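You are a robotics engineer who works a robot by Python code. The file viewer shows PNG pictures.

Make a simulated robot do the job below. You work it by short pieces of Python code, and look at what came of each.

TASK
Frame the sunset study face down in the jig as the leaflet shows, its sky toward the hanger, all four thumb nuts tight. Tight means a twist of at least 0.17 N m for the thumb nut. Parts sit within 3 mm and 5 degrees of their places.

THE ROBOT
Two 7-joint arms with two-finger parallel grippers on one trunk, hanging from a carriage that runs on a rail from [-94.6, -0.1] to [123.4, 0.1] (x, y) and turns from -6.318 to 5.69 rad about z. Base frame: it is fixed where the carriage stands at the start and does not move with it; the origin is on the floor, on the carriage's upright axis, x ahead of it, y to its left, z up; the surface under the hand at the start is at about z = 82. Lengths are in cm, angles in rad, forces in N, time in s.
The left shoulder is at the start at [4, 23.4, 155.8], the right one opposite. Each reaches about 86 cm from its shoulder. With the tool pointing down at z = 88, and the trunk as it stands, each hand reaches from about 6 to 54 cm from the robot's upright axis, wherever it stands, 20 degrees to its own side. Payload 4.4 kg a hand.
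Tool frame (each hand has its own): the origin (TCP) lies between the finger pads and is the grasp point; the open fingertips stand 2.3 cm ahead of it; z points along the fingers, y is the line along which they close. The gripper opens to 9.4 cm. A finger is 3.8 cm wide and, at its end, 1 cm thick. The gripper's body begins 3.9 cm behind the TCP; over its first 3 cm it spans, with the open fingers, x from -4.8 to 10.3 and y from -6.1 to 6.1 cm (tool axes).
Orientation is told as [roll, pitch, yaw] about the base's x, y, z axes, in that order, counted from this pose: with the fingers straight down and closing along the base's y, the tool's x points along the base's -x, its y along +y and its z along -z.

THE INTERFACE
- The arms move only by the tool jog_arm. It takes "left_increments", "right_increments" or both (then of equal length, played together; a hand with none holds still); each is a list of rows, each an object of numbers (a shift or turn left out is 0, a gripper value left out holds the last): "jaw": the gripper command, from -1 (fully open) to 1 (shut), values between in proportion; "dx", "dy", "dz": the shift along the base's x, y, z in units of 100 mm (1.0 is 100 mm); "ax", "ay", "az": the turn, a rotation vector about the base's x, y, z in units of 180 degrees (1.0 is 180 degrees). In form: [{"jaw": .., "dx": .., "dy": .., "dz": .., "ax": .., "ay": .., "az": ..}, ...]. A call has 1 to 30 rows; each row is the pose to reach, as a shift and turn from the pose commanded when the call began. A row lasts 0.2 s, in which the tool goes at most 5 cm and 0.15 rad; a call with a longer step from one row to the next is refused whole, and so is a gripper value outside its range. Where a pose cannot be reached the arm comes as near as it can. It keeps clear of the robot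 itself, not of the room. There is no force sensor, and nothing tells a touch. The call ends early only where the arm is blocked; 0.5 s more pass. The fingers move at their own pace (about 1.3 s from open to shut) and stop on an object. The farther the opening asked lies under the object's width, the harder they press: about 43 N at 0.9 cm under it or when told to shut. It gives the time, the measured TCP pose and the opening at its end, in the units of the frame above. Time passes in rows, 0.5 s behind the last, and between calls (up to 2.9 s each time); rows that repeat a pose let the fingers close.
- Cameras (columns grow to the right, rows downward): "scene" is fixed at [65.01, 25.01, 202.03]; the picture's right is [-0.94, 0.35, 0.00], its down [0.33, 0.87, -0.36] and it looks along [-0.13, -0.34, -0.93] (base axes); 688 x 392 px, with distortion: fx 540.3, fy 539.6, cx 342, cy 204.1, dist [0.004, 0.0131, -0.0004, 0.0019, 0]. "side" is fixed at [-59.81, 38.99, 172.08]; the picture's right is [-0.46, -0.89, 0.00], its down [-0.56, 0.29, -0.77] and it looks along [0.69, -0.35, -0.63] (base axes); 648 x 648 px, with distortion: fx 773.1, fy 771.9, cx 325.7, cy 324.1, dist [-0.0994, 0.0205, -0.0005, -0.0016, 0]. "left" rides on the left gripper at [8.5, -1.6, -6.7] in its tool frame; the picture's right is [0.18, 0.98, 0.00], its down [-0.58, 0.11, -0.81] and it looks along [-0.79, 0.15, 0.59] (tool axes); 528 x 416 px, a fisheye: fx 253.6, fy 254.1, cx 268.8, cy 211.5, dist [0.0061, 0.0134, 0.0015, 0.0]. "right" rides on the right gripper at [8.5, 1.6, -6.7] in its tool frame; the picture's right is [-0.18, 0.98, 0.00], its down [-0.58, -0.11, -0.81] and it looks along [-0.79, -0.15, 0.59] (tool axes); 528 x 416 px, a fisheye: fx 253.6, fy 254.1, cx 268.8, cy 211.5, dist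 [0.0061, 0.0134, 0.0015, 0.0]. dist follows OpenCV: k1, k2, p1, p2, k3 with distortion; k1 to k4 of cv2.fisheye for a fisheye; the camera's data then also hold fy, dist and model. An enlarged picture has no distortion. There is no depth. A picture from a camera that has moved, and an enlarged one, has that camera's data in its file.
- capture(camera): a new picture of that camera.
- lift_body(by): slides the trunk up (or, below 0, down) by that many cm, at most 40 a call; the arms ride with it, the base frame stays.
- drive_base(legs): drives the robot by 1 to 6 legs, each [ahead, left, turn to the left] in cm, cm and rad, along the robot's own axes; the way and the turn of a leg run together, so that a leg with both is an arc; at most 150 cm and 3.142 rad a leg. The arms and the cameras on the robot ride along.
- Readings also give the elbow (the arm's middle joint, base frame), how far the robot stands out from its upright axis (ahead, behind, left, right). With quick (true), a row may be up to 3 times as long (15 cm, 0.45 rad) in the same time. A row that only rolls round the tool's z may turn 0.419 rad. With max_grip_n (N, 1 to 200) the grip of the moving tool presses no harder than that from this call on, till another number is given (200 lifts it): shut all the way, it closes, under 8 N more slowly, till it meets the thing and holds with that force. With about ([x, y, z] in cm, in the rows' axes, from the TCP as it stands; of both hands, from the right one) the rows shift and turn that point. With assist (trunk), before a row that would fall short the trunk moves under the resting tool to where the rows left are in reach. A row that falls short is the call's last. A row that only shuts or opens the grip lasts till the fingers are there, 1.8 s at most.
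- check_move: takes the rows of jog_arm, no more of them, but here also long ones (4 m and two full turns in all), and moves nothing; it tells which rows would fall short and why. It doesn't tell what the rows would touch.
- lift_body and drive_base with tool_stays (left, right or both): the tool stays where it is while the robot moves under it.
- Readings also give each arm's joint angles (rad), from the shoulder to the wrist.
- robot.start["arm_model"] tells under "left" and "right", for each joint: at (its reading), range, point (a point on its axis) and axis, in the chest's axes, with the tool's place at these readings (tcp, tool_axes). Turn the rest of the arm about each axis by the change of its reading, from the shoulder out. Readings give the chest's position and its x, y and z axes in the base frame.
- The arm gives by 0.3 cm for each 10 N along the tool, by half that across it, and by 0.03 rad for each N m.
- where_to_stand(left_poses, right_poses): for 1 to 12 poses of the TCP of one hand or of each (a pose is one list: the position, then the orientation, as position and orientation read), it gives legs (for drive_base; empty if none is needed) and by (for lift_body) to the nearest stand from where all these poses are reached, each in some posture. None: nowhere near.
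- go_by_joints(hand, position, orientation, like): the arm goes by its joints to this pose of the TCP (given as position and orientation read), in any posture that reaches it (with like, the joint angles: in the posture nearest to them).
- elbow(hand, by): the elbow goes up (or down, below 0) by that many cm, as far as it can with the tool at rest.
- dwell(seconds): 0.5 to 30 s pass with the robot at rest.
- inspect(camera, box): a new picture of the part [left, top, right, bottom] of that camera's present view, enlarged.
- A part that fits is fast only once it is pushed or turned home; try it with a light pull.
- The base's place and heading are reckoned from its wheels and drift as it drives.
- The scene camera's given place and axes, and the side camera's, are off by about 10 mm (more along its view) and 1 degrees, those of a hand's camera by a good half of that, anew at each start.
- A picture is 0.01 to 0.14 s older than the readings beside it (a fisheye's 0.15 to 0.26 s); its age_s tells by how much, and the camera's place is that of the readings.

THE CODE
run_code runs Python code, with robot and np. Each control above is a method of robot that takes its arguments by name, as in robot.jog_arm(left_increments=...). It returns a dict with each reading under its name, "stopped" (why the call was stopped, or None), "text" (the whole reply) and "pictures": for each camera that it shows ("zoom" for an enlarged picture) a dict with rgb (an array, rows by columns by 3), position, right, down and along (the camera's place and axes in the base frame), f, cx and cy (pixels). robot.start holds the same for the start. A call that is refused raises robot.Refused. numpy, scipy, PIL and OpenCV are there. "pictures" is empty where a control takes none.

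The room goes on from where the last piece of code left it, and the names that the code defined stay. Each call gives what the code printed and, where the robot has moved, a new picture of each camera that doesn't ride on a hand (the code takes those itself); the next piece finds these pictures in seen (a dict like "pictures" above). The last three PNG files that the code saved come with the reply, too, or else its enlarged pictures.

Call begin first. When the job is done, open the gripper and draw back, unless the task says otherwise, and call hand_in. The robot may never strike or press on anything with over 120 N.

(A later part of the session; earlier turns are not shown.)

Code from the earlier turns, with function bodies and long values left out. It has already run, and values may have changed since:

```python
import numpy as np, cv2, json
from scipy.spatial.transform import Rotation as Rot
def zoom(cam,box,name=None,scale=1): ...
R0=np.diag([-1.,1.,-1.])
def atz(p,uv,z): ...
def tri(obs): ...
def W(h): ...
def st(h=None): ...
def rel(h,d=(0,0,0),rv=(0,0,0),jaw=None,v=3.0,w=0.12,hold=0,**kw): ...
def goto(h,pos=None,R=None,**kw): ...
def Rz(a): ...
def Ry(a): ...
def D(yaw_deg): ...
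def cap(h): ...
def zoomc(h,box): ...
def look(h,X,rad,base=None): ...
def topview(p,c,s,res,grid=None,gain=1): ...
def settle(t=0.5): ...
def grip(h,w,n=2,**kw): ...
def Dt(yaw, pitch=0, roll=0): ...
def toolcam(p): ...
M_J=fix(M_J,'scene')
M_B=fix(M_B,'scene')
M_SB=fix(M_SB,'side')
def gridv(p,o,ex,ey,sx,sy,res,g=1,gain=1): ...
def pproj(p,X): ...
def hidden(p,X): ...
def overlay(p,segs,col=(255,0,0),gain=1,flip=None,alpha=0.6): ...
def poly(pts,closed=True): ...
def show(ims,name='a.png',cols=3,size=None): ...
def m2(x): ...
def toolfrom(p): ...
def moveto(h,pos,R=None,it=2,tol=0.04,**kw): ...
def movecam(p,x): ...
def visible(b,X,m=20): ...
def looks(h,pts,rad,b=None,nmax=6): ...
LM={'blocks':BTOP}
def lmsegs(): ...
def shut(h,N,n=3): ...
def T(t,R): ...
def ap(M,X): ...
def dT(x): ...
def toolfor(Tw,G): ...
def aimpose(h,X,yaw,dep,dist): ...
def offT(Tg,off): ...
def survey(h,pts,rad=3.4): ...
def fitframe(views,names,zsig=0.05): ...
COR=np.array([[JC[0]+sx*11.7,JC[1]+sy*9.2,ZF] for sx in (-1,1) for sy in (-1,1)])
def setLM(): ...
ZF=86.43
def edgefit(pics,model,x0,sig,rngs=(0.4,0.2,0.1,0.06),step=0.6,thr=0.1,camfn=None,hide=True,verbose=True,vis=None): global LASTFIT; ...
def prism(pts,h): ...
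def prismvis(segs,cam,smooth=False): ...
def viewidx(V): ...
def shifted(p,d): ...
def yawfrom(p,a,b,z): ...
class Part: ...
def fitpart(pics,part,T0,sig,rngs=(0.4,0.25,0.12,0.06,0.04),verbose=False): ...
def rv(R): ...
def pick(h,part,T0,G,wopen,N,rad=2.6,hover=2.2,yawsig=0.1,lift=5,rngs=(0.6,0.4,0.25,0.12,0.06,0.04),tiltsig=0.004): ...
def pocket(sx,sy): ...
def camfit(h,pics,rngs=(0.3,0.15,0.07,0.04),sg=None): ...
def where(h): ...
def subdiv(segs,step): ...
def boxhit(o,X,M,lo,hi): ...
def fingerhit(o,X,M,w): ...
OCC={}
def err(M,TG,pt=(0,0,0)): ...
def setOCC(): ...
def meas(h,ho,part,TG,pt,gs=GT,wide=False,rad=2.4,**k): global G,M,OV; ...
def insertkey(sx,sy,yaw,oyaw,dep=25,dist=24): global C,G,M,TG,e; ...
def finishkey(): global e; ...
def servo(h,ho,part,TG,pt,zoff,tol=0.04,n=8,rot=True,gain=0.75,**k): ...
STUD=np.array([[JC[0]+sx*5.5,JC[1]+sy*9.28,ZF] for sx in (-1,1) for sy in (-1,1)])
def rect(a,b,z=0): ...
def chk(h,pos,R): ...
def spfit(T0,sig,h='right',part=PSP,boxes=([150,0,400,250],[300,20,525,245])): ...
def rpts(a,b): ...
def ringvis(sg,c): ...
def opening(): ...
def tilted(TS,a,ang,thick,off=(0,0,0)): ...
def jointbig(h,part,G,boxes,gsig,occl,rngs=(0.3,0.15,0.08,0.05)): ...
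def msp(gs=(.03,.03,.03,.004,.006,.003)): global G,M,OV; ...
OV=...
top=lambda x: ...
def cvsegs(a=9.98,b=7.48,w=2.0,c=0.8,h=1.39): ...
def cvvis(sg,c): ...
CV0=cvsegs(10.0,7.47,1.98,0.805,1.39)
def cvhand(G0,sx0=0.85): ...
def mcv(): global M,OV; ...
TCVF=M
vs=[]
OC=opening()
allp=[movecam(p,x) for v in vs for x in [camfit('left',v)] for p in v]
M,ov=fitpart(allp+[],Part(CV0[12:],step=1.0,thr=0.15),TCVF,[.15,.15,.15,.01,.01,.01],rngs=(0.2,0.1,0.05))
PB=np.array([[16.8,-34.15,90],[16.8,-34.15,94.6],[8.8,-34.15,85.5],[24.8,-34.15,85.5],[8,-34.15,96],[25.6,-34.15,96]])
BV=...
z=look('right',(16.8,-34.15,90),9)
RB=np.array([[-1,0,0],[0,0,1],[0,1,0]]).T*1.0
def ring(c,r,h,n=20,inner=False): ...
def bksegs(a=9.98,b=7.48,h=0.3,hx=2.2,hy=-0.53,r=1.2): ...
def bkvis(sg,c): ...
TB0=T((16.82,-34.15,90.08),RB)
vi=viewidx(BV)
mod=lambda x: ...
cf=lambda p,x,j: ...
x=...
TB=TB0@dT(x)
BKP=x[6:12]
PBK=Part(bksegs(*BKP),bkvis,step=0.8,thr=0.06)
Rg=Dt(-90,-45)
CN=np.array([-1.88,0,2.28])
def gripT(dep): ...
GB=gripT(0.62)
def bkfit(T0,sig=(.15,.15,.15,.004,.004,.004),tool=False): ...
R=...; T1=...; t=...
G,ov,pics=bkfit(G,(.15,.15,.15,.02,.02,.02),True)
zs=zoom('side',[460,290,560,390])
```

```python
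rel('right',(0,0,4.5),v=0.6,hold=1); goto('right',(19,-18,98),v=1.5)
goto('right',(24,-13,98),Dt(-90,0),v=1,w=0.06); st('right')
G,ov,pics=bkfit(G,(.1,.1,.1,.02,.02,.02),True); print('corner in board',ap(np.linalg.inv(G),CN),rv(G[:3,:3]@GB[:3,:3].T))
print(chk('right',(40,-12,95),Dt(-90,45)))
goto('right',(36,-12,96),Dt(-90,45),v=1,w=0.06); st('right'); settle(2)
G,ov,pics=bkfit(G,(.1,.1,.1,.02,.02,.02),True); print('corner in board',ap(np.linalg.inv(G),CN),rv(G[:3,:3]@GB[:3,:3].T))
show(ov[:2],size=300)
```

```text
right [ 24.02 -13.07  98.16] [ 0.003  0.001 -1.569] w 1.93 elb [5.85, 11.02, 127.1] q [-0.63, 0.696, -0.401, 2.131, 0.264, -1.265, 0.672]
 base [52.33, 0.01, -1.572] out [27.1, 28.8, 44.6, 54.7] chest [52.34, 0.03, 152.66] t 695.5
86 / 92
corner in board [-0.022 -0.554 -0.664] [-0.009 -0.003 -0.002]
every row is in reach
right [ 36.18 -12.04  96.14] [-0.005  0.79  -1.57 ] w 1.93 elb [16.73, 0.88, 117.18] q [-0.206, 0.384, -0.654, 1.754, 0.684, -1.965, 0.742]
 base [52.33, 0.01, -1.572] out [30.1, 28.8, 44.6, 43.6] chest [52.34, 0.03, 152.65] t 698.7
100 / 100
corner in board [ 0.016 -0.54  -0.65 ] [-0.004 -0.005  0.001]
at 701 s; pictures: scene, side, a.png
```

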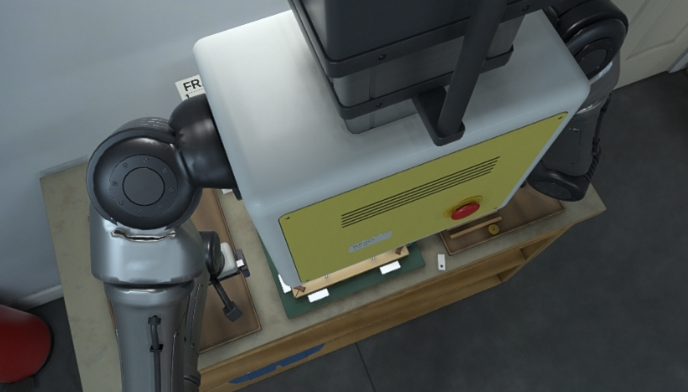

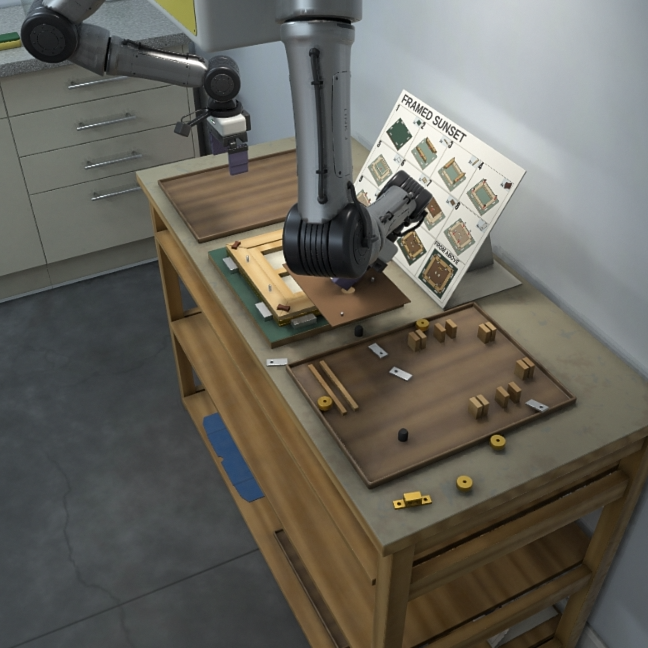

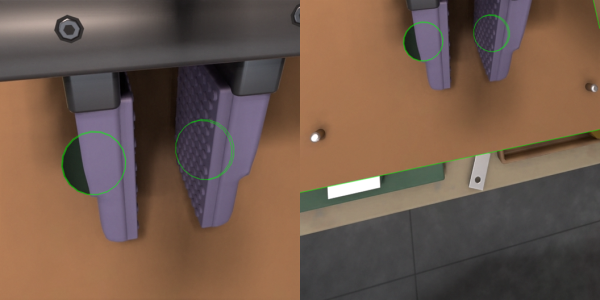

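```python
TG=T(np.r_[OC,ZF-0.35+0.3],Rz(np.pi)); t,R=toolfor(offT(TG,(0,0,2.2)),G); print(t, chk('right',t,R))
goto('right',(t[0],t[1],94),R,v=1.5); moveto('right',t,R,it=1,v=0.8); settle(); st('right')
BKO=[((-10.05,-7.55,-.35),(10.05,7.55,.04))]
def mbk(gs=(.02,.02,.02,.003,.004,.003)):
    global M,G,OV
    M,G,OV=jointbig('right',PBK,G,([20,20,250,250],[290,20,520,250],[150,0,400,200],[170,110,370,280]),gs,BKO); e,r=err(M,TG); print(' e',e,'r',r,'G',G[:3,3],LASTFIT['inl'],'/',LASTFIT['n']); return e,r
e,r=mbk(); show(OV,size=330,cols=4)
```

```text
[ 54.343 -12.118  90.871] every row is in reach
right [ 54.16 -12.16  90.76] [-0.004  0.788 -1.573] w 1.93 elb [29.09, -7.36, 115.29] q [0.047, 0.068, -1.028, 1.293, 0.728, -1.719, 0.948]
 base [52.33, 0.01, -1.572] out [30.3, 28.7, 44.6, 31.3] chest [52.33, 0.03, 152.69] t 705.4
 e [-0.148 -0.06   2.187] r [-0.004 -0.001 -0.002] G [-1.796  0.012  1.431] 204 / 209
at 705 s; pictures: scene, side, a.png
```

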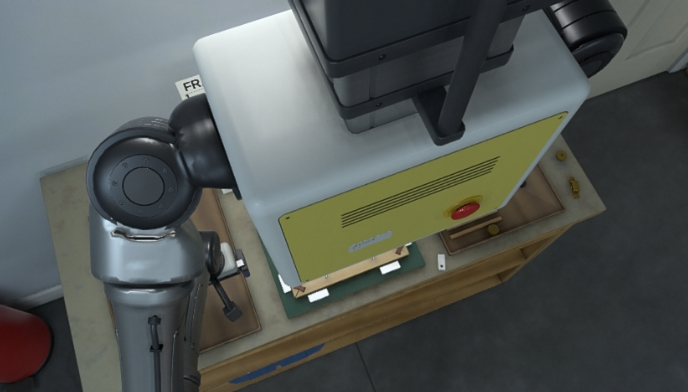

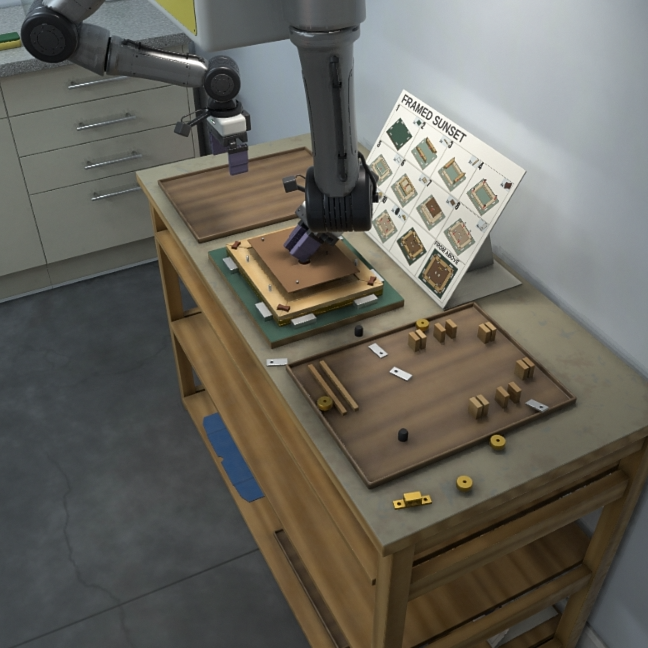

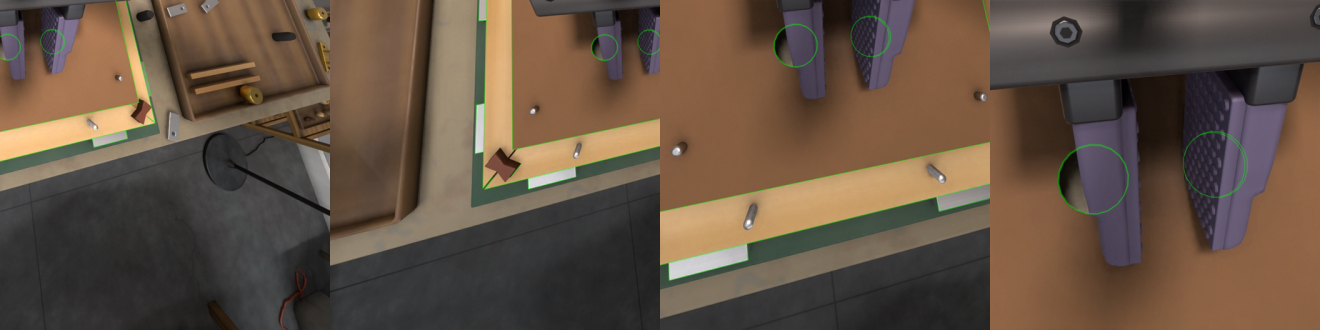

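```python
rel('right',np.array([0,0,0.6])-e,-r,v=0.4,hold=2); e,r=mbk()
for k in range(5):
    if np.abs(e[:2]).max()<0.06: break
    rel('right',(-e[0]*.75,-e[1]*.75,0),hold=2); e,r=mbk()
rel('right',(-e[0]*.5,-e[1]*.5,0.15-e[2]),v=0.2,hold=2); e,r=mbk((.04,.04,.04,.01,.01,.005))
show(OV[:3],size=300,cols=4)
```

```text
e [0.037 0.057 0.689] r [-0.004 -0.001  0.006] G [-1.795  0.022  1.438] 196 / 201
 e [0.004 0.038 0.268] r [ 0.005 -0.003  0.001] G [-1.632  0.016  1.352] 190 / 197
at 708 s; pictures: scene, side, a.png
```

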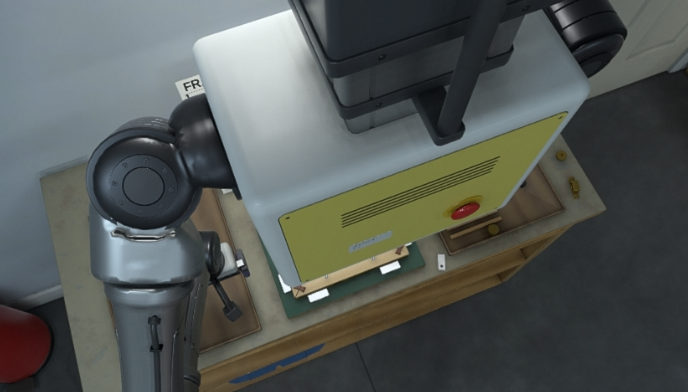

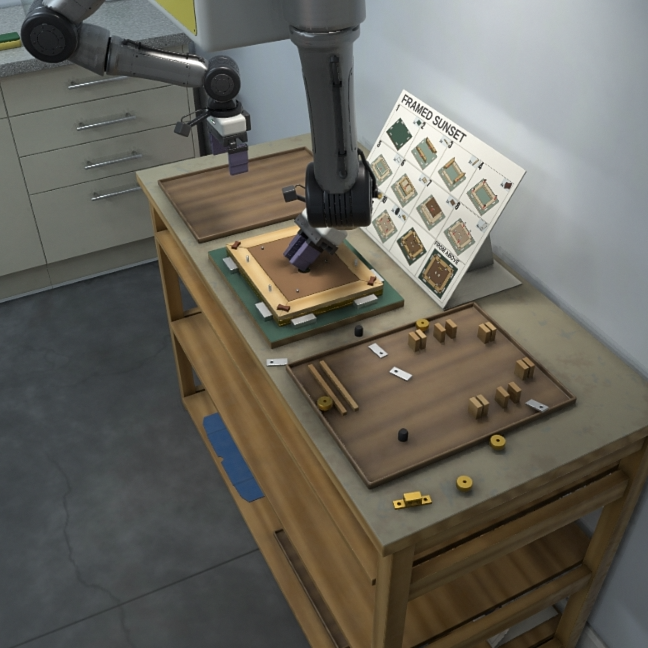

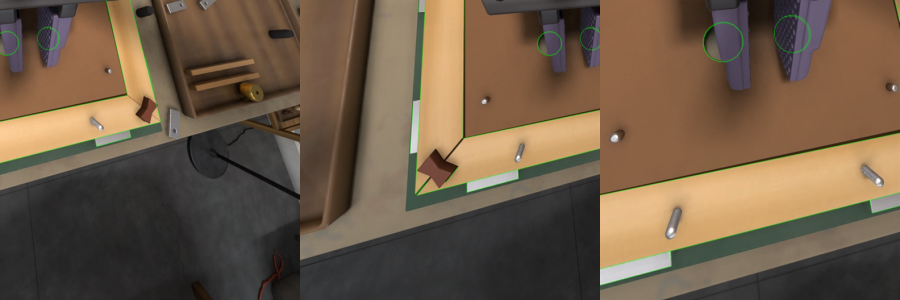

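```python
PBKfull=PBK
PBH=Part(PBK.segs,lambda sg,c:np.r_[np.zeros(12,bool),bkvis(sg,c)[12:]],step=0.8,thr=0.06)
G=T((-1.795,0.02,1.435),G[:3,:3]); PBK=PBH
e,r=mbk((.03,.03,.03,.003,.003,.003))
rel('right',(-e[0]*.5,-e[1]*.5,-0.05-e[2]),v=0.15,hold=2); e,r=mbk((.03,.03,.03,.003,.003,.003))
if e[2]<0.15:
    grip('right',3.0,n=3); settle(); rel('right',(0,0,4),v=0.6,hold=1); grip('right',9.42)
    goto('right',(54,-6,97),Dt(-90,15)); settle()
    v=[zoomc('right',b) for b in ([80,0,290,210],[260,0,470,210],[170,100,370,280])]; x=camfit('right',v); vb=[movecam(p,x) for p in v]
    M,ov=fitpart(vb,PBH,TG,[.15,.15,.15,.003,.01,.01],rngs=(0.2,0.1,0.05)); print(err(M,TG),LASTFIT); OV=[p for p in vb]
show(OV[:3],size=400,cols=4)
```

```text
e [0.025 0.011 0.094] r [ 0.004 -0.003  0.002] G [-1.778  0.033  1.451] 176 / 185
 e [0.011 0.071 0.027] r [ 0.006 -0.004  0.002] G [-1.771  0.033  1.459] 153 / 163
(array([-0.027,  0.038, -0.001]), array([0.001, 0.002, 0.007])) {'n': 139, 'inl': 96, 'sd': array([0.004, 0.017, 0.028, 0.003, 0.006, 0.004])}
at 716 s; pictures: scene, side, a.png
```

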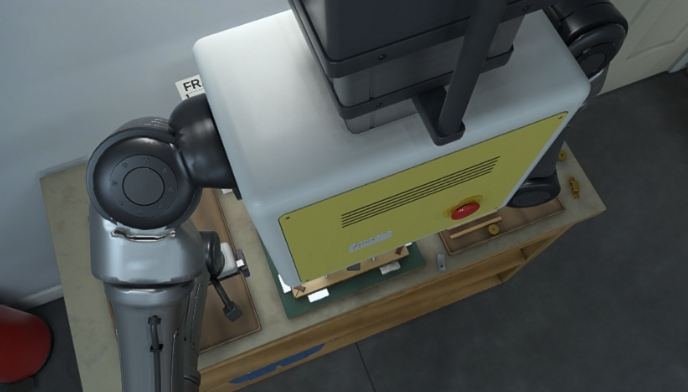

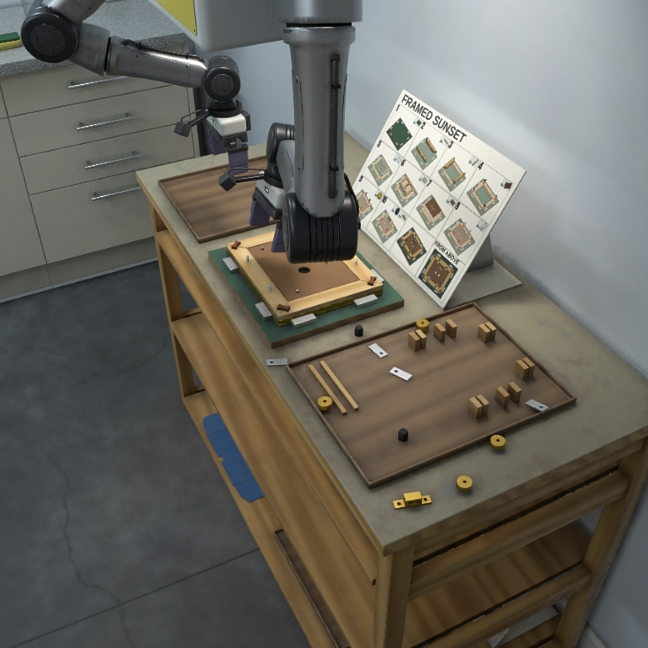

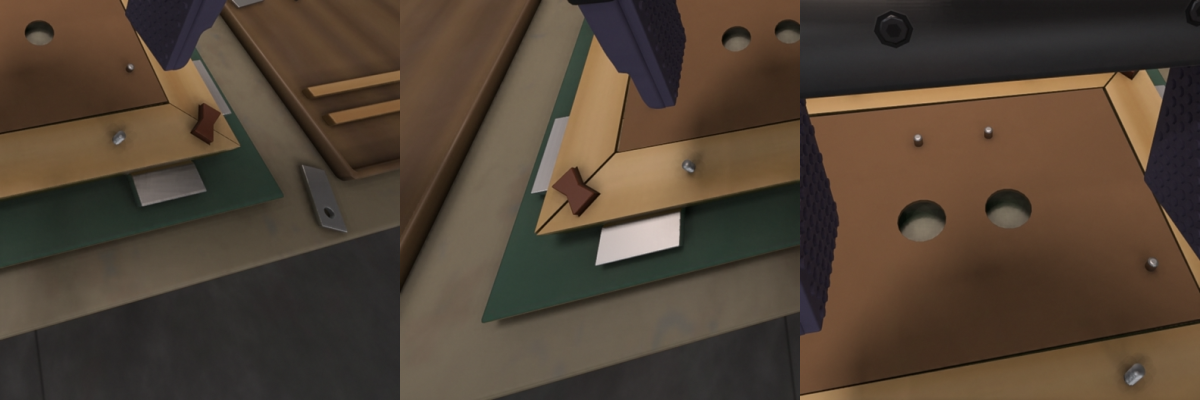

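```python
TBF=M.copy(); ZBK=TBF[2,3]
PINL=np.array([(2.0,4.52,0),(-2.0,4.52,0),(8.2,-4.78,0),(-8.2,-4.78,0)]); PINS=ap(TBF,PINL)
goto('right',(26,-3,101),D(-90))
vs=[]
for pos,o in (((54,-8,96),(-90,10)),((56,-12,96),(-180,10)),((55,-15,96),(-270,10))):
    goto('left',pos,Dt(*o)); v=survey('left',COR); b=cap('left'); vs.append(v+looks('left',np.r_[STUD+[0,0,0.7],PINS+[0,0,0.3]],1.8,b,8))
goto('left',(80,-8,100),D(-180))
ov=fitframe(vs,['far','near','mx','px']); setLM(); setOCC()
allp=[movecam(p,x) for v in vs for x in [camfit('left',v)] for p in v]
def cyl(c,r,z0,z1,n=24): return ring(c,r,z1-z0,n)+[0,0,z1]
def cylvis(sg,c,top=False,bot=True):
    v=prismvis(sg,c,True); n=len(sg)//3
    if not top: v[:n]=False
    if not bot: v[n:2*n]=False
    return v
def near(pics,X,m=140): return [p for p in pics if (abs(pproj(p,X)[0]-264)<m).all() and not hidden(p,np.array([X]))[0] and (np.array(X)-p['position'])@p['along']>1]
def fitcyl(X,r,h,pics):
    pp=near(pics,X+[0,0,h/2],200); mod=lambda x:cyl(x[:2],x[2],X[2],X[2]+h)
    x=edgefit(pp,mod,[X[0],X[1],r],[.2,.2,.05],vis=lambda p,x:cylvis(mod(x),p['position'],bot=False),step=0.2,rngs=(0.25,0.15,0.08,0.04),verbose=False)
    print(x,len(pp),LASTFIT['inl'],'/',LASTFIT['n']); return x,pp
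ims=[]
for i in range(4):
    x,pp=fitcyl(STUD[i],0.24,1.1,allp); STUD[i,:2]=x[:2]; RST=x[2]
    p=max(pp,key=lambda p:p['f']/np.linalg.norm(p['position']-STUD[i])*np.hypot(*(p['position']-STUD[i])[:2])/np.linalg.norm(p['position']-STUD[i])); v=STUD[i]-p['position']; ex=np.array([v[1],-v[0],0]);ex/=np.linalg.norm(ex)
    if i<2: ims.append(gridv(p,STUD[i]+[0,0,0.9],ex,(0,0,1),0.7,1.3,150,0.2))
for i in range(4):
    x,pp=fitcyl(PINS[i],0.22,0.45,allp); PINS[i,:2]=x[:2]
    p=max(pp,key=lambda p:p['f']/np.linalg.norm(p['position']-PINS[i])*np.hypot(*(p['position']-PINS[i])[:2])/np.linalg.norm(p['position']-PINS[i])); v=PINS[i]-p['position']; ex=np.array([v[1],-v[0],0]);ex/=np.linalg.norm(ex)
    if i in(0,2): ims.append(gridv(p,PINS[i]+[0,0,0.9],ex,(0,0,1),0.7,1.3,150,0.2,1.3))
show(ims,cols=4); 
cs=[near(allp,np.r_[OC+[sx*10,sy*7.5],ZF],170) for sx in(-1,1) for sy in (-1,1)]
show([max(c,key=lambda p:np.hypot(*(p['position'][:2]-k[:2]))) for c,k in zip(cs,COR) if c],'b.png',size=330,cols=4)
```

```text
inl 787 / 809
far [  0.031 -10.948  86.424] yaw 0.0007
near [-0.049 10.937 86.424] yaw -3.1402
mx [-13.444  -0.006  86.424] yaw -1.5703
px [13.455 -0.023 86.424] yaw 1.5715
[ 48.883 -21.61    0.245] 2 20 / 20
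[48.799 -3.132  0.248] 3 30 / 30
[ 59.897 -21.6     0.244] 4 40 / 40
[59.807 -3.118  0.243] 3 30 / 30
[ 52.347 -16.886   0.214] 3 10 / 11
[ 56.372 -16.882   0.214] 3 10 / 11
[46.095 -7.48   0.17 ] 3 9 / 9
[62.493 -7.344  0.15 ] 2 7 / 7
at 731 s; pictures: scene, side, a.png, b.png
```

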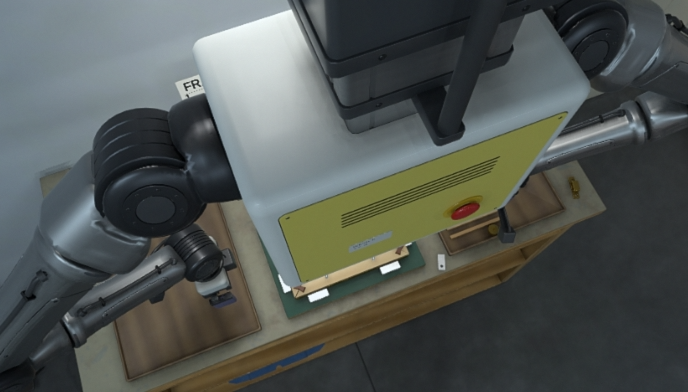

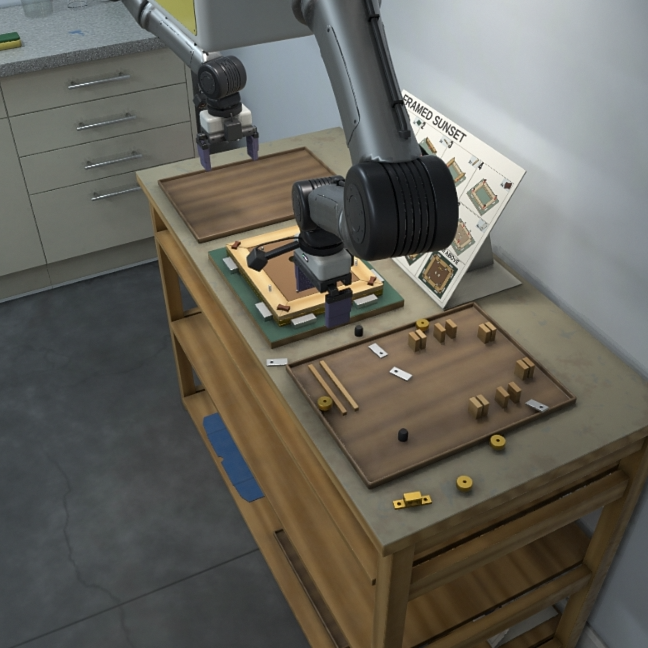

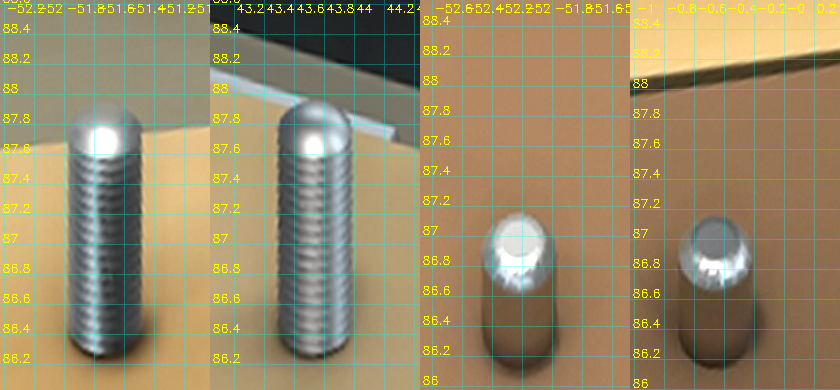

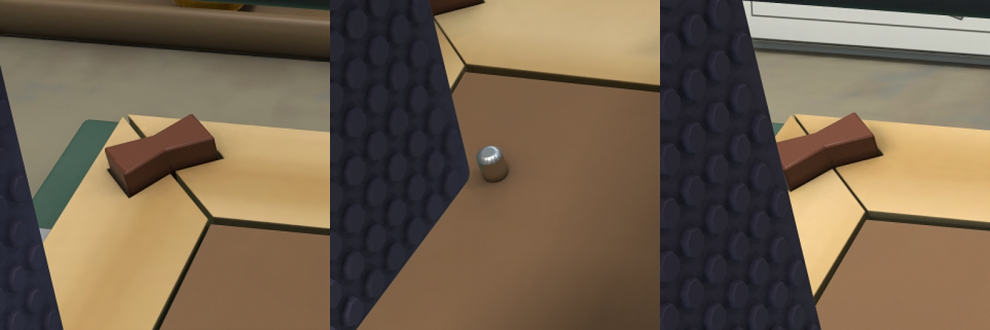

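```python
items={'cA':(M_J,(1209,733),82.45),'cB':(M_B,(291,710),82.92),'cC':(M_B,(447,640),82.92),'cD':(M_SB,(1678,945),83.3),
 'n1':(M_B,(141,493),84.0),'n2':(M_B,(650,956),84.2),'n3':(M_B,(848,356),83.55),'n4':(M_B,(1057,510),83.55),'b1':(M_J,(1019,345),83.75),'b2':(M_B,(826,675),84.2),'h':(M_B,(1143,692),83.6)}
IP={k:atz(p,uv,z)[0] for k,(p,uv,z) in items.items()}
for k in IP: print(k,IP[k])
print('nut tops',tri([(M_B,(650,956)),(M_SB,(391,914))])[0],tri([(M_B,(848,356)),(M_SB,(1438,1156))])[0],tri([(M_B,(1057,510)),(M_SB,(1237,1406))])[0])
IV={k:[] for k in IP}
def gatherviews(h,keys=None):
    settle(); b=cap(h)
    for k in keys or IP:
        if visible(b,IP[k],25) and np.linalg.norm(IP[k]-b['position'])<24: IV[k].append(look(h,IP[k]-[0,0,0.3],4 if k=='h' else 2.6,b))
for pos,o in (((30,-2,93),(-90,10)),((28,-6,93),(0,10)),((24,-16,93),(-90,10)),((22,-4,93),(-170,5)),((10,-28,94),(-170,5)),((4,-26,94),(-90,10)),((2,-12,94),(-90,10)),((4,-8,94),(-170,5))):
    goto('right',pos,Dt(*o)); gatherviews('right')
st('right'); print({k:len(v) for k,v in IV.items()})
ims=[]
for k in IP:
    p=max(IV[k],key=lambda p:(p['position'][2]-IP[k][2])/np.linalg.norm(p['position']-IP[k])); ims.append(topview(p,IP[k],3.2 if k=='h' else 2.6,52 if k!='h' else 42,1,1.4))
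show(ims,cols=6)
```

```text
cA [34.019  2.199 82.45 ]
cB [ 28.161 -14.884  82.92 ]
cC [ 21.064 -15.345  82.92 ]
cD [  3.678 -31.208  83.3  ]
n1 [ 30.115 -25.453  84.   ]
n2 [20.137 -0.13  84.2  ]
n3 [  0.327 -20.607  83.55 ]
n4 [ -4.111 -11.22   83.55 ]
b1 [ 34.591 -14.553  83.75 ]
b2 [ 8.33 -8.03 84.2 ]
h [-3.219 -2.927 83.6  ]
nut tops [20.032 -0.195 83.936] [  0.276 -20.634  83.448] [ -4.172 -11.251  83.446]
right [ 3.76 -7.88 94.09] [-0.001  0.09  -2.974] w 9.38 elb [-6.2, 1.83, 140.22] q [-0.625, 1.248, -0.661, 1.731, 0.721, -0.447, 2.066]
 base [52.33, 0.01, -1.572] out [27.1, 9.4, 62.1, 65.8] chest [52.33, 0.03, 152.68] t 754.6
{'cA': 1, 'cB': 3, 'cC': 3, 'cD': 2, 'n1': 0, 'n2': 2, 'n3': 1, 'n4': 1, 'b1': 1, 'b2': 2, 'h': 0}
Traceback (most recent call last):
  File "code81", line 17, in <module>
    p=max(IV[k],key=lambda p:(p['position'][2]-IP[k][2])/np.linalg.norm(p['position']-IP[k])); ims.append(topview(p,IP[k],3.2 if k=='h' else 2.6,52 if k!='h' else 42,1,1.4))
ValueError: max() iterable argument is empty
at 755 s; pictures: scene, side, 2001_zoom.png, 2002_zoom.png, 2006_zoom.png
```

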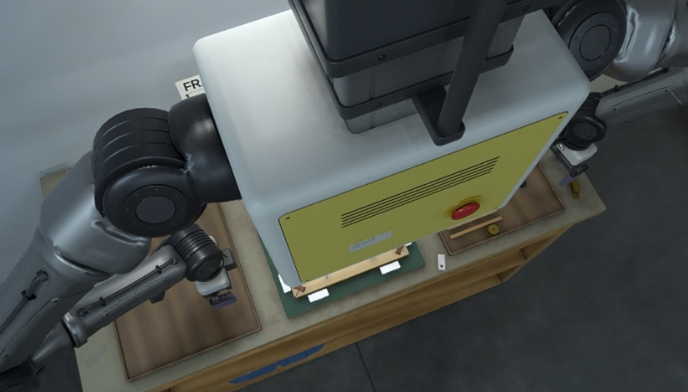

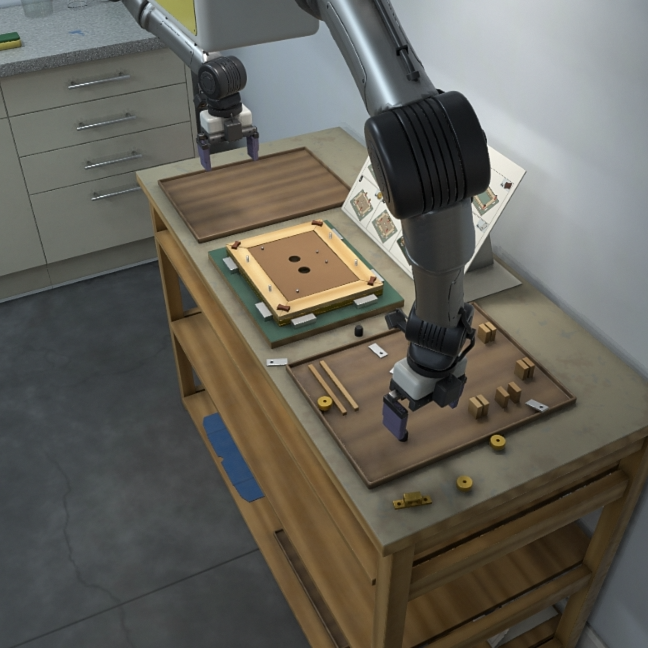

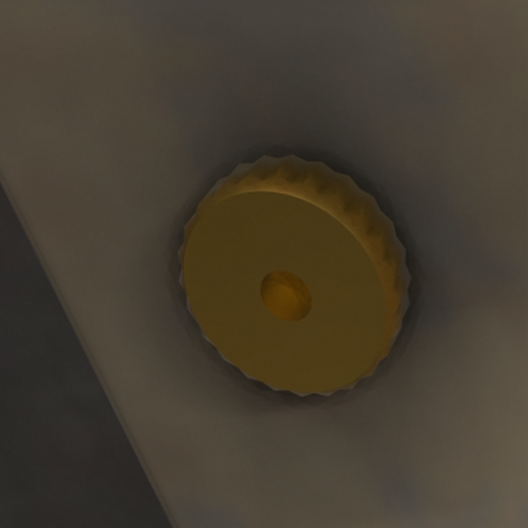

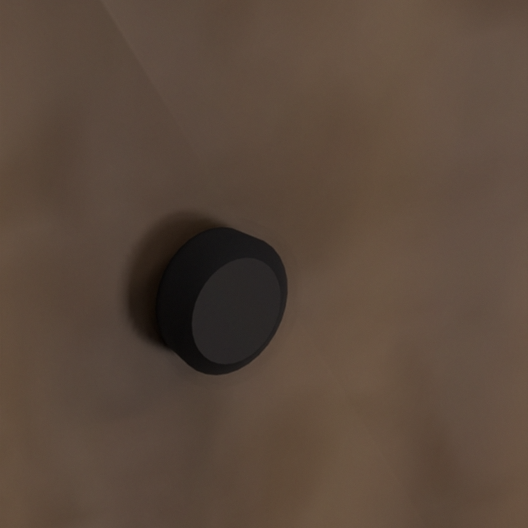

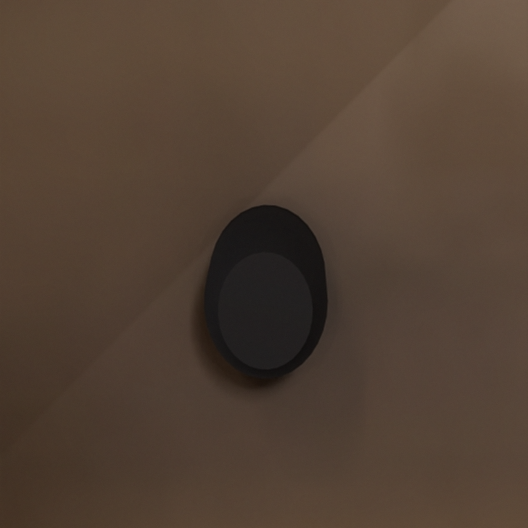

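```python
def clipsegs(a=1.76,b=0.8,h=0.3,hx=-0.88,r=0.31): return np.concatenate([prism(rpts(a,b),h),ring((hx,0),r,h,12,True)])
def clipvis(sg,c):
    v=prismvis(sg[:12],c); v[8:]=False; u=prismvis(sg[12:],c); u[12:]=False; return np.r_[v,u]
CY={'cA':yawfrom(M_J,(1210,758),(1207,700),82.45),'cB':yawfrom(M_B,(311,698),(252,730),82.92),'cC':yawfrom(M_B,(432,655),(476,609),82.92),'cD':yawfrom(M_SB,(1704,953),(1626,920),83.3)}
print({k:np.degrees(v) for k,v in CY.items()})
ims=[];CT={}
for k in ('cB','cC','cA','cD'):
    V=list(IV[k])+([M_SB,M_B] if k!='cD' else [M_SB]); vi=viewidx(V); T0=T(IP[k],Rz(CY[k])) if k!='cD' else T(IP[k]+[0,0,0.03],Rz(CY[k])@Ry(0.22))
    mod=lambda x:ap(T0@dT(x),clipsegs(*x[6:11])); cf=lambda p,x,j:shifted(p,x[11+3*vi[j]:14+3*vi[j]])
    ts=0.2 if k=='cD' else 0.003
    x=edgefit(V,mod,[0]*6+[1.76,.8,.3,-.88,.31]+[0]*15,[.3,.3,.15,ts,ts,.1]+([.1,.05,.05,.1,.03] if k in('cB','cC') else [.02]*5)+[.07]*15,camfn=cf,vis=lambda p,x:clipvis(mod(x),p['position']),step=0.35,thr=0.08,rngs=(0.4,0.3,0.2,0.1,0.05))
    CT[k]=T0@dT(x); print(k,CT[k][:3,3],np.degrees(Rot.from_matrix(CT[k][:3,:3]).as_euler('xyz')))
    ims+=[overlay(cf(p,x,j),mod(x)[clipvis(mod(x),p['position'])],col=(0,255,0),gain=1.3) for j,p in enumerate(IV[k][:2])]
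show(ims,size=330,cols=4)
```

```text
{'cA': np.float64(-112.33015623838278), 'cB': np.float64(8.03400447381712), 'cC': np.float64(-155.0778412662189), 'cD': np.float64(28.817004277062264)}
fit n 280 inl 278 med 0.003 x [ 0.071 -0.092 -0.06   0.001  0.001  0.002  1.836  0.794  0.009 -0.953  0.317  0.011  0.     0.012] sd [0.033 0.039 0.055 0.003 0.002 0.002 0.005 0.003 0.008 0.007 0.004 0.056 0.04  0.054]
cB [ 28.244 -14.966  82.86 ] [0.035 0.054 8.15 ]
fit n 284 inl 283 med 0.004 x [-0.022  0.081 -0.017  0.    -0.     0.022  1.838  0.793  0.016 -0.95   0.315  0.016 -0.008  0.017] sd [0.035 0.037 0.054 0.003 0.002 0.002 0.004 0.003 0.008 0.006 0.004 0.057 0.041 0.055]
cC [ 21.118 -15.409  82.903] [   0.028   -0.01  -153.845]
fit n 164 inl 130 med 0.005 x [-0.006  0.011 -0.001  0.    -0.001 -0.004  1.823  0.78   0.311 -0.938  0.327  0.034  0.011  0.019] sd [0.041 0.047 0.068 0.003 0.003 0.003 0.005 0.003 0.011 0.007 0.005 0.062 0.043 0.06 ]
cA [34.032  2.2   82.449] [   0.009   -0.057 -112.542]
fit n 166 inl 164 med 0.004 x [ 0.09   0.024  0.127  0.123  0.042 -0.321  1.831  0.799  0.325 -0.929  0.308  0.051  0.019  0.007] sd [0.042 0.048 0.064 0.007 0.004 0.003 0.006 0.004 0.008 0.008 0.005 0.057 0.051 0.059]
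cD [  3.767 -31.132  83.434] [ 2.462 15.414  9.9  ]
at 755 s; pictures: a.png
```

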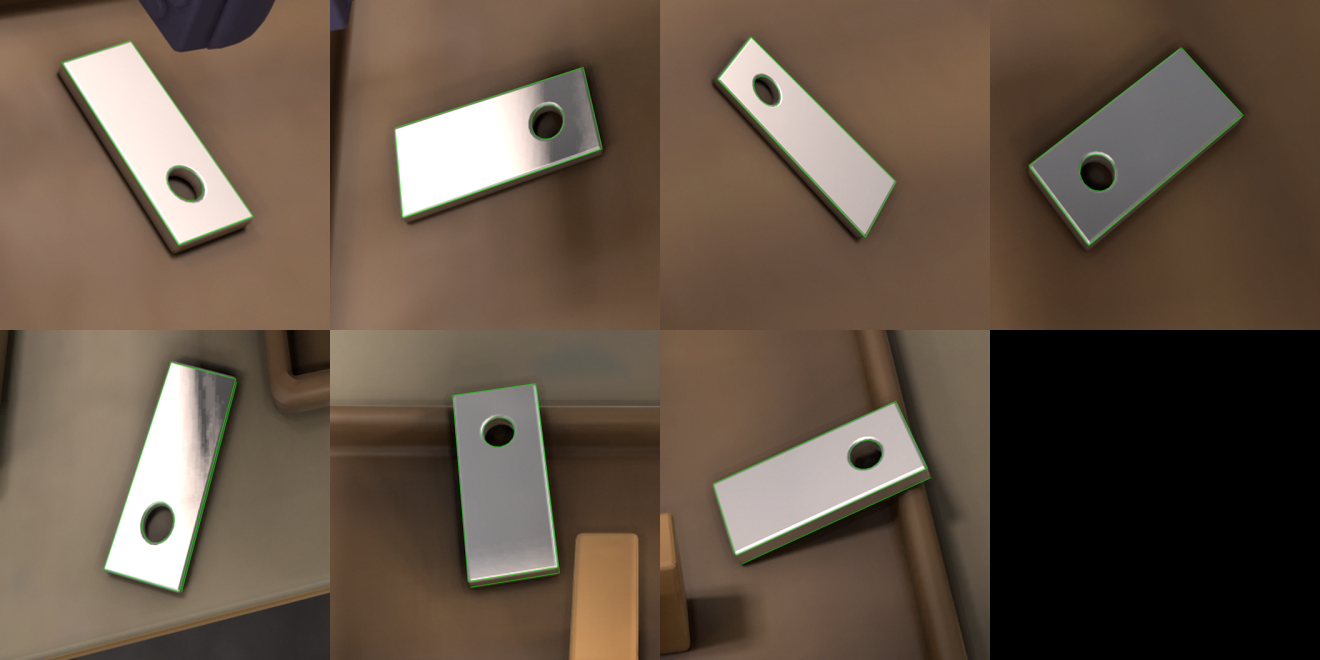

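```python
CLIP=clipsegs(1.835,0.795,0.3,-0.95,0.315); PCL=Part(CLIP,clipvis,step=0.35,thr=0.08)
def fingerrects(Tt,w):
    o=[]
    for s in (-1,1): o.append(ap(Tt,poly([(-1.9,s*w/2,2.3),(1.9,s*w/2,2.3),(1.9,s*(w/2+1.0),2.3),(-1.9,s*(w/2+1.0),2.3)])))
    return np.concatenate(o)
def drawtop(im,c,s,res,segs):
    im=im.copy()
    for A,B in segs: cv2.line(im,(int((A[0]-c[0]+s)*res),int((c[1]+s-A[1])*res)),(int((B[0]-c[0]+s)*res),int((c[1]+s-B[1])*res)),(255,0,0),1)
    return im
ims=[]
for k,p,z,off in (('cA',M_B,83.3,-1.9),('cD',IV['cD'][0],85.4,-1.0),('cD',IV['cD'][0],83.4,-1.0)):
    c=np.r_[CT[k][:2,3],z]; Tt=T(*toolfor(CT[k],T((off,0,2.05),R0)))
    ims.append(drawtop(topview(p,c,4,45,1,1.4),c,4,45,fingerrects(Tt,2.4)))
GCL=T((0,0,2.06),R0)
goto('right',(18,-12,93),D(-90)); goto('right',(28,-15,91),D(8))
CT['cB'][2,3]=82.92; CT['cB'][:3,:3]=Rz(np.radians(8.15))
G,ov=pick('right',PCL,CT['cB'],GCL,2.8,20)
show(ims+ov,size=360,cols=3)
```

```text
pre [ 28.243 -14.927  82.962] [ 0.    -0.002  0.14 ] 56 / 57
 d [ 0.065 -0.038 -0.523] [-0.002 -0.    -0.002] 57 / 57
 d [-0.159 -0.004 -0.07 ] [ 0.006 -0.005  0.008] 57 / 57
 d [ 0.017 -0.046 -0.051] [ 0.007 -0.002  0.007] 57 / 57
 w 1.53
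 w 1.53
 in hand [0.011 0.014 2.069] [-0.001 -0.     0.003] 18 / 19
at 772 s; pictures: scene, side, a.png
```

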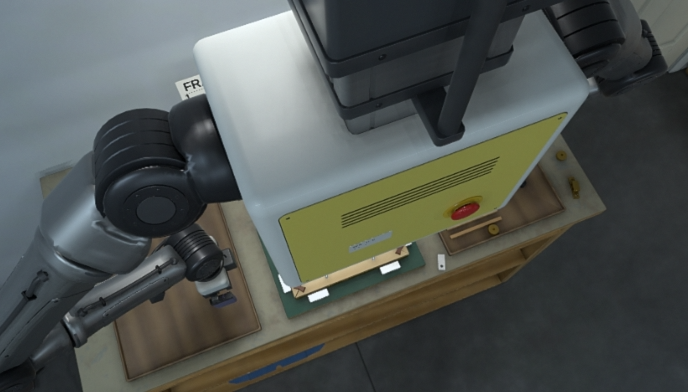

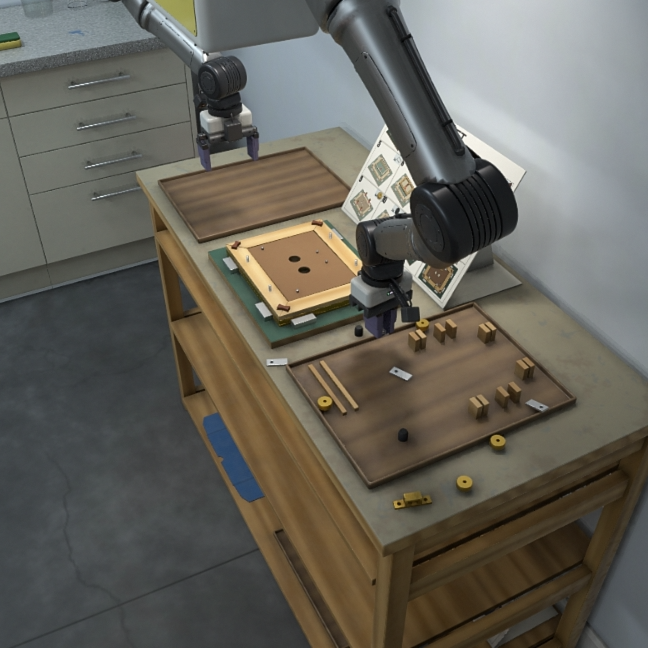

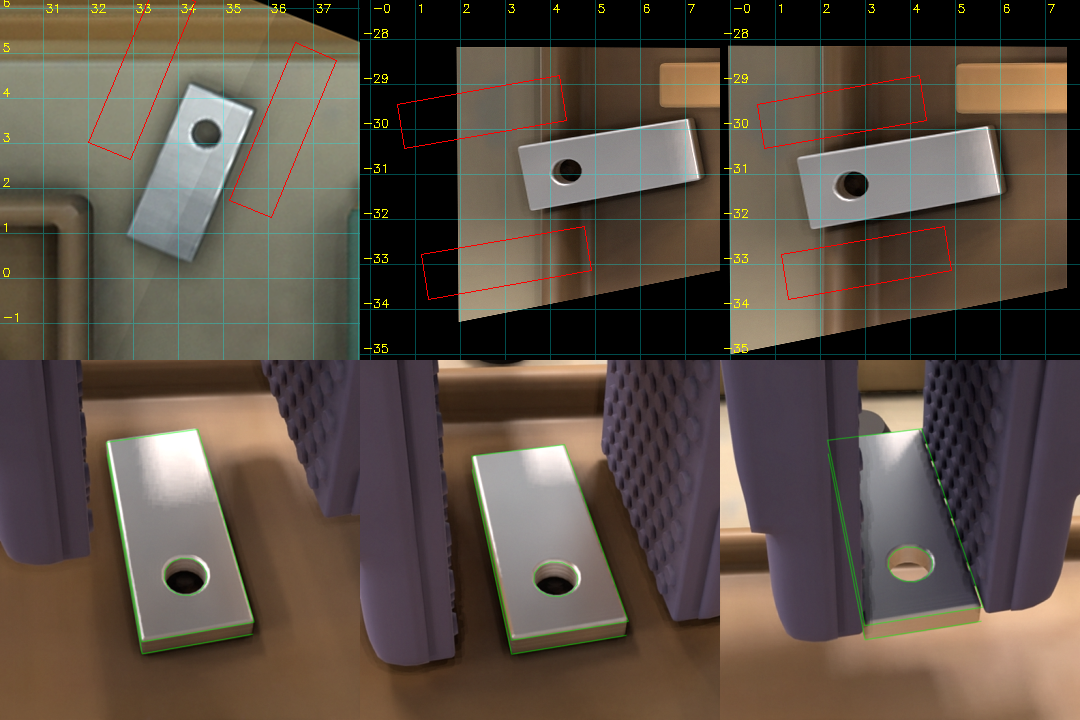

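```python
LM['bkholes']=ap(TBF,np.concatenate([PBKfull.segs[12:32],PBKfull.segs[72:92]]))
CYL={('s',i):(STUD[i].copy(),0.245,1.15) for i in range(4)}
def silh(c,r,h,o,n=6):
    v=c[:2]-o[:2]; d=np.linalg.norm(v); v=v/d; e=np.array([-v[1],v[0]]); a=r/d; out=[]
    for s in (-1,1):
        q=c[:2]+r*(s*e*np.sqrt(1-a*a)-v*a); zz=np.linspace(c[2]+0.1,c[2]+h,n+1)
        out+=[[np.r_[q,zz[k]],np.r_[q,zz[k+1]]] for k in range(n)]
    return np.array(out)
def joint(h,ho,part,G,gsig=(.1,.04,.1,.015,.02,.015),rad=2.6,wide=True,rngs=(0.3,0.15,0.07,0.04),focus=None,quiet=False):
    b=cap(h); tc,Rc=toolfrom(b); Tw=T(tc,Rc)@G; X=ap(Tw,getattr(part,'focus',(0,0,-0.6))) if focus is None else focus
    pics=[look(h,X,rad,b)]
    if wide: pics+=[zoomc(h,[50,10,280,240]),zoomc(h,[260,10,490,240])]
    nh=len(pics)
    if ho:
        bo=cap(ho); pics+=[look(ho,X,rad,bo)]
        if wide: pics+=[zoomc(ho,[50,10,280,240]),zoomc(ho,[260,10,490,240])]
    L=lmsegs(); nr=np.linalg.norm(L.mean(1)-X,axis=1)<3; Ls=np.concatenate([subdiv(L[nr],0.35)[0] if nr.any() else np.zeros((0,2,3)),subdiv(L[~nr],1.0)[0]]); own=np.full(len(Ls),-1)
    for k,bb in enumerate([b]+([bo] if ho else [])):
        for c,r,hh in CYL.values():
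            s_=silh(c,r,hh,bb['position'],6 if hh>0.8 else 3); Ls=np.concatenate([Ls,s_]); own=np.r_[own,np.full(len(s_),k)]
    Ps,pi=subdiv(part.segs,part.step); lo=part.segs.reshape(-1,3).min(0)-0.04;hi=part.segs.reshape(-1,3).max(0)+0.04
    def tool(x): return T(*toolfrom(movecam(b,x[:6])))
    def TW(x): return tool(x)@G@dT(x[12:18])
    mod=lambda x:np.concatenate([Ls,ap(TW(x),Ps)])
    cf=lambda p,x,j:movecam(p,x[:6] if j<nh else x[6:12])
    def vis(p,x):
        o=p['position']; M=TW(x); Pw=ap(M,Ps); vl=(own==-1)|(own==(0 if p['cam']==h else 1)); vp=part.vis(ap(M,part.segs),o)[pi]
        for k in (0,1):
            vl&=~boxhit(o,Ls[:,k],M,lo,hi); vl&=~fingerhit(o,Ls[:,k],tool(x),b['w']); vp&=~fingerhit(o,Pw[:,k],tool(x),b['w'])
            for (Mo,l_,h_) in OCC.values(): vl&=~boxhit(o,Ls[:,k],Mo,l_,h_)
        vp&=Pw[:,:,2].min(1)>getattr(part,'zmin',0)
        return np.r_[vl,vp]
    x=edgefit(pics,mod,np.zeros(18),([0.0015]*3+[0.07]*3)*2+list(gsig),camfn=cf,vis=vis,step=99,thr=part.thr,rngs=rngs,verbose=False)
    M=TW(x); Gn=G@dT(x[12:18])
    if not quiet: print(' G',Gn[:3,3],rv(Gn[:3,:3]@R0.T),'inl',LASTFIT['inl'],'/',LASTFIT['n'])
    ov=[overlay(cf(pics[j],x,j),mod(x)[vis(cf(pics[j],x,j),x)],col=(0,255,0),gain=1.4,alpha=0.5) for j in ([0,nh] if ho else [0])]
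    return M,Gn,ov
HB=(-0.95,0,-0.3); PCL.focus=(-0.8,0,-0.7)
def overstud(i,oyaw,dep=28):
    global TG,M,G,OV
    yaw=90 if STUD[i][1]<-12 else -90; R=Rz(np.radians(yaw)); TG=T(STUD[i]-R@np.array(HB),R)
    t,R=toolfor(offT(TG,(0,0,2.0)),G); goto('right',t+[0,0,2.0],R); moveto('right',t,R,it=1,v=1)
    t,R=aimpose('left',STUD[i]+[0,0,1.2],oyaw,dep,24); print('obs',t); goto('left',t+[6,0,3],R); goto('left',t,R); settle()
    M,G,OV=joint('right','left',PCL,G,(.08,.03,.08,.008,.015,.005)); print(err(M,TG,HB))
goto('right',(40,-16,94),D(90)); overstud(0,-110); st()
show(OV,size=450)
```

```text
obs [ 51.033 -10.807  95.709]
 G [-0.039 -0.005  2.146] [-0.002  0.012  0.006] inl 412 / 487
(array([-0.09 ,  0.247,  1.904]), array([-0.016, -0.004, -0.002]))
left [ 51.16 -10.62  95.6 ] [-0.002 -0.352 -1.918] w 9.37 elb [77.33, 14.67, 119.98] q [-0.576, 0.101, -0.829, 1.843, -0.543, -1.072, 0.559]
right [ 48.78 -20.41  90.73] [-0.006  0.004  1.574] w 1.53 elb [19.75, -23.63, 121.84] q [0.604, 0.325, -1.922, 1.648, 0.494, -1.173, -1.405]
 base [52.33, 0.01, -1.572] out [32.1, 22.9, 32.3, 39.9] chest [52.38, -0.01, 152.49] t 781.8
at 782 s; pictures: scene, side, a.png
```

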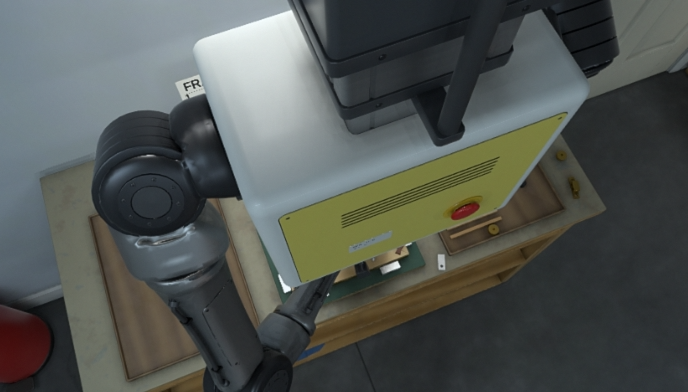

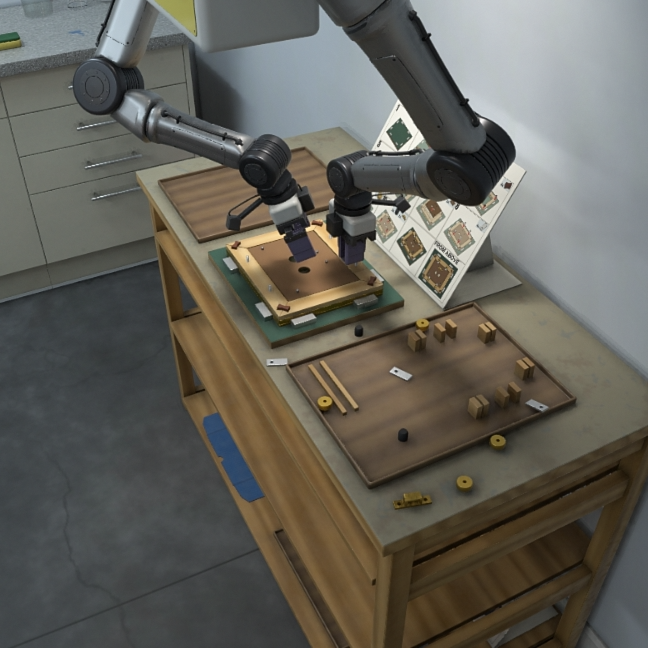

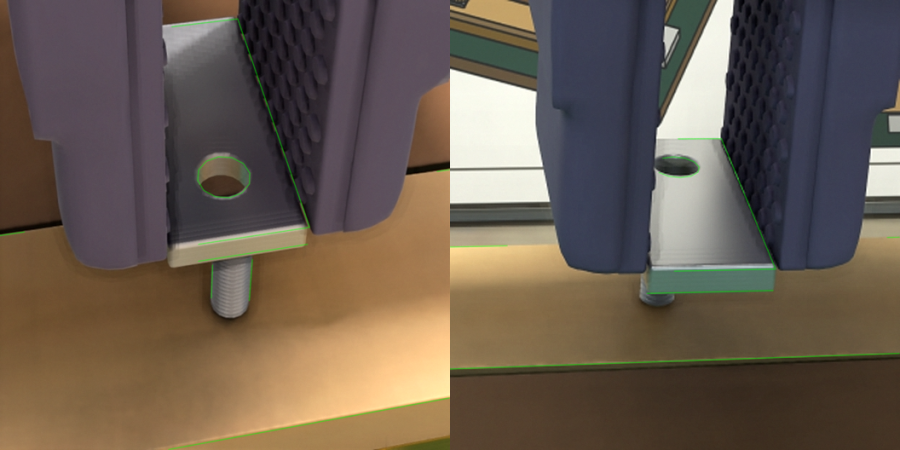

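```python
def lowerclip():
    global OV
    e=servo('right','left',PCL,TG,HB,1.52,tol=0.05)
    for zt in (1.05,0.5,0.03):
        rel('right',(-e[0]*.5,-e[1]*.5,zt-e[2]),v=0.15,hold=2); e,r=meas('right','left',PCL,TG,HB,gs=(.03,.01,.05,.005,.03,.003))
        if e[2]-zt>0.25 or np.linalg.norm(r[:2])>0.06: print('check'); return False
    return True
ok=lowerclip(); show(OV,size=400)
```

```text
e [-0.082  0.244  1.909] r [-0.014 -0.004 -0.002] G [-0.041 -0.002  2.137] 59 / 65
  e [ 0.032 -0.028  1.59 ] r [-0.003 -0.    -0.002] G [-0.049 -0.     2.143] 59 / 65
  e [ 0.026 -0.001  0.993] r [-0.002  0.002 -0.004] G [-0.038  0.     2.153] 59 / 64
  e [0.053 0.043 0.515] r [-0.003 -0.001 -0.002] G [-0.072  0.     2.111] 58 / 63
  e [0.133 0.03  0.102] r [-0.008 -0.002 -0.002] G [-0.089  0.005  2.127] 68 / 72
at 786 s; pictures: scene, side, a.png
```

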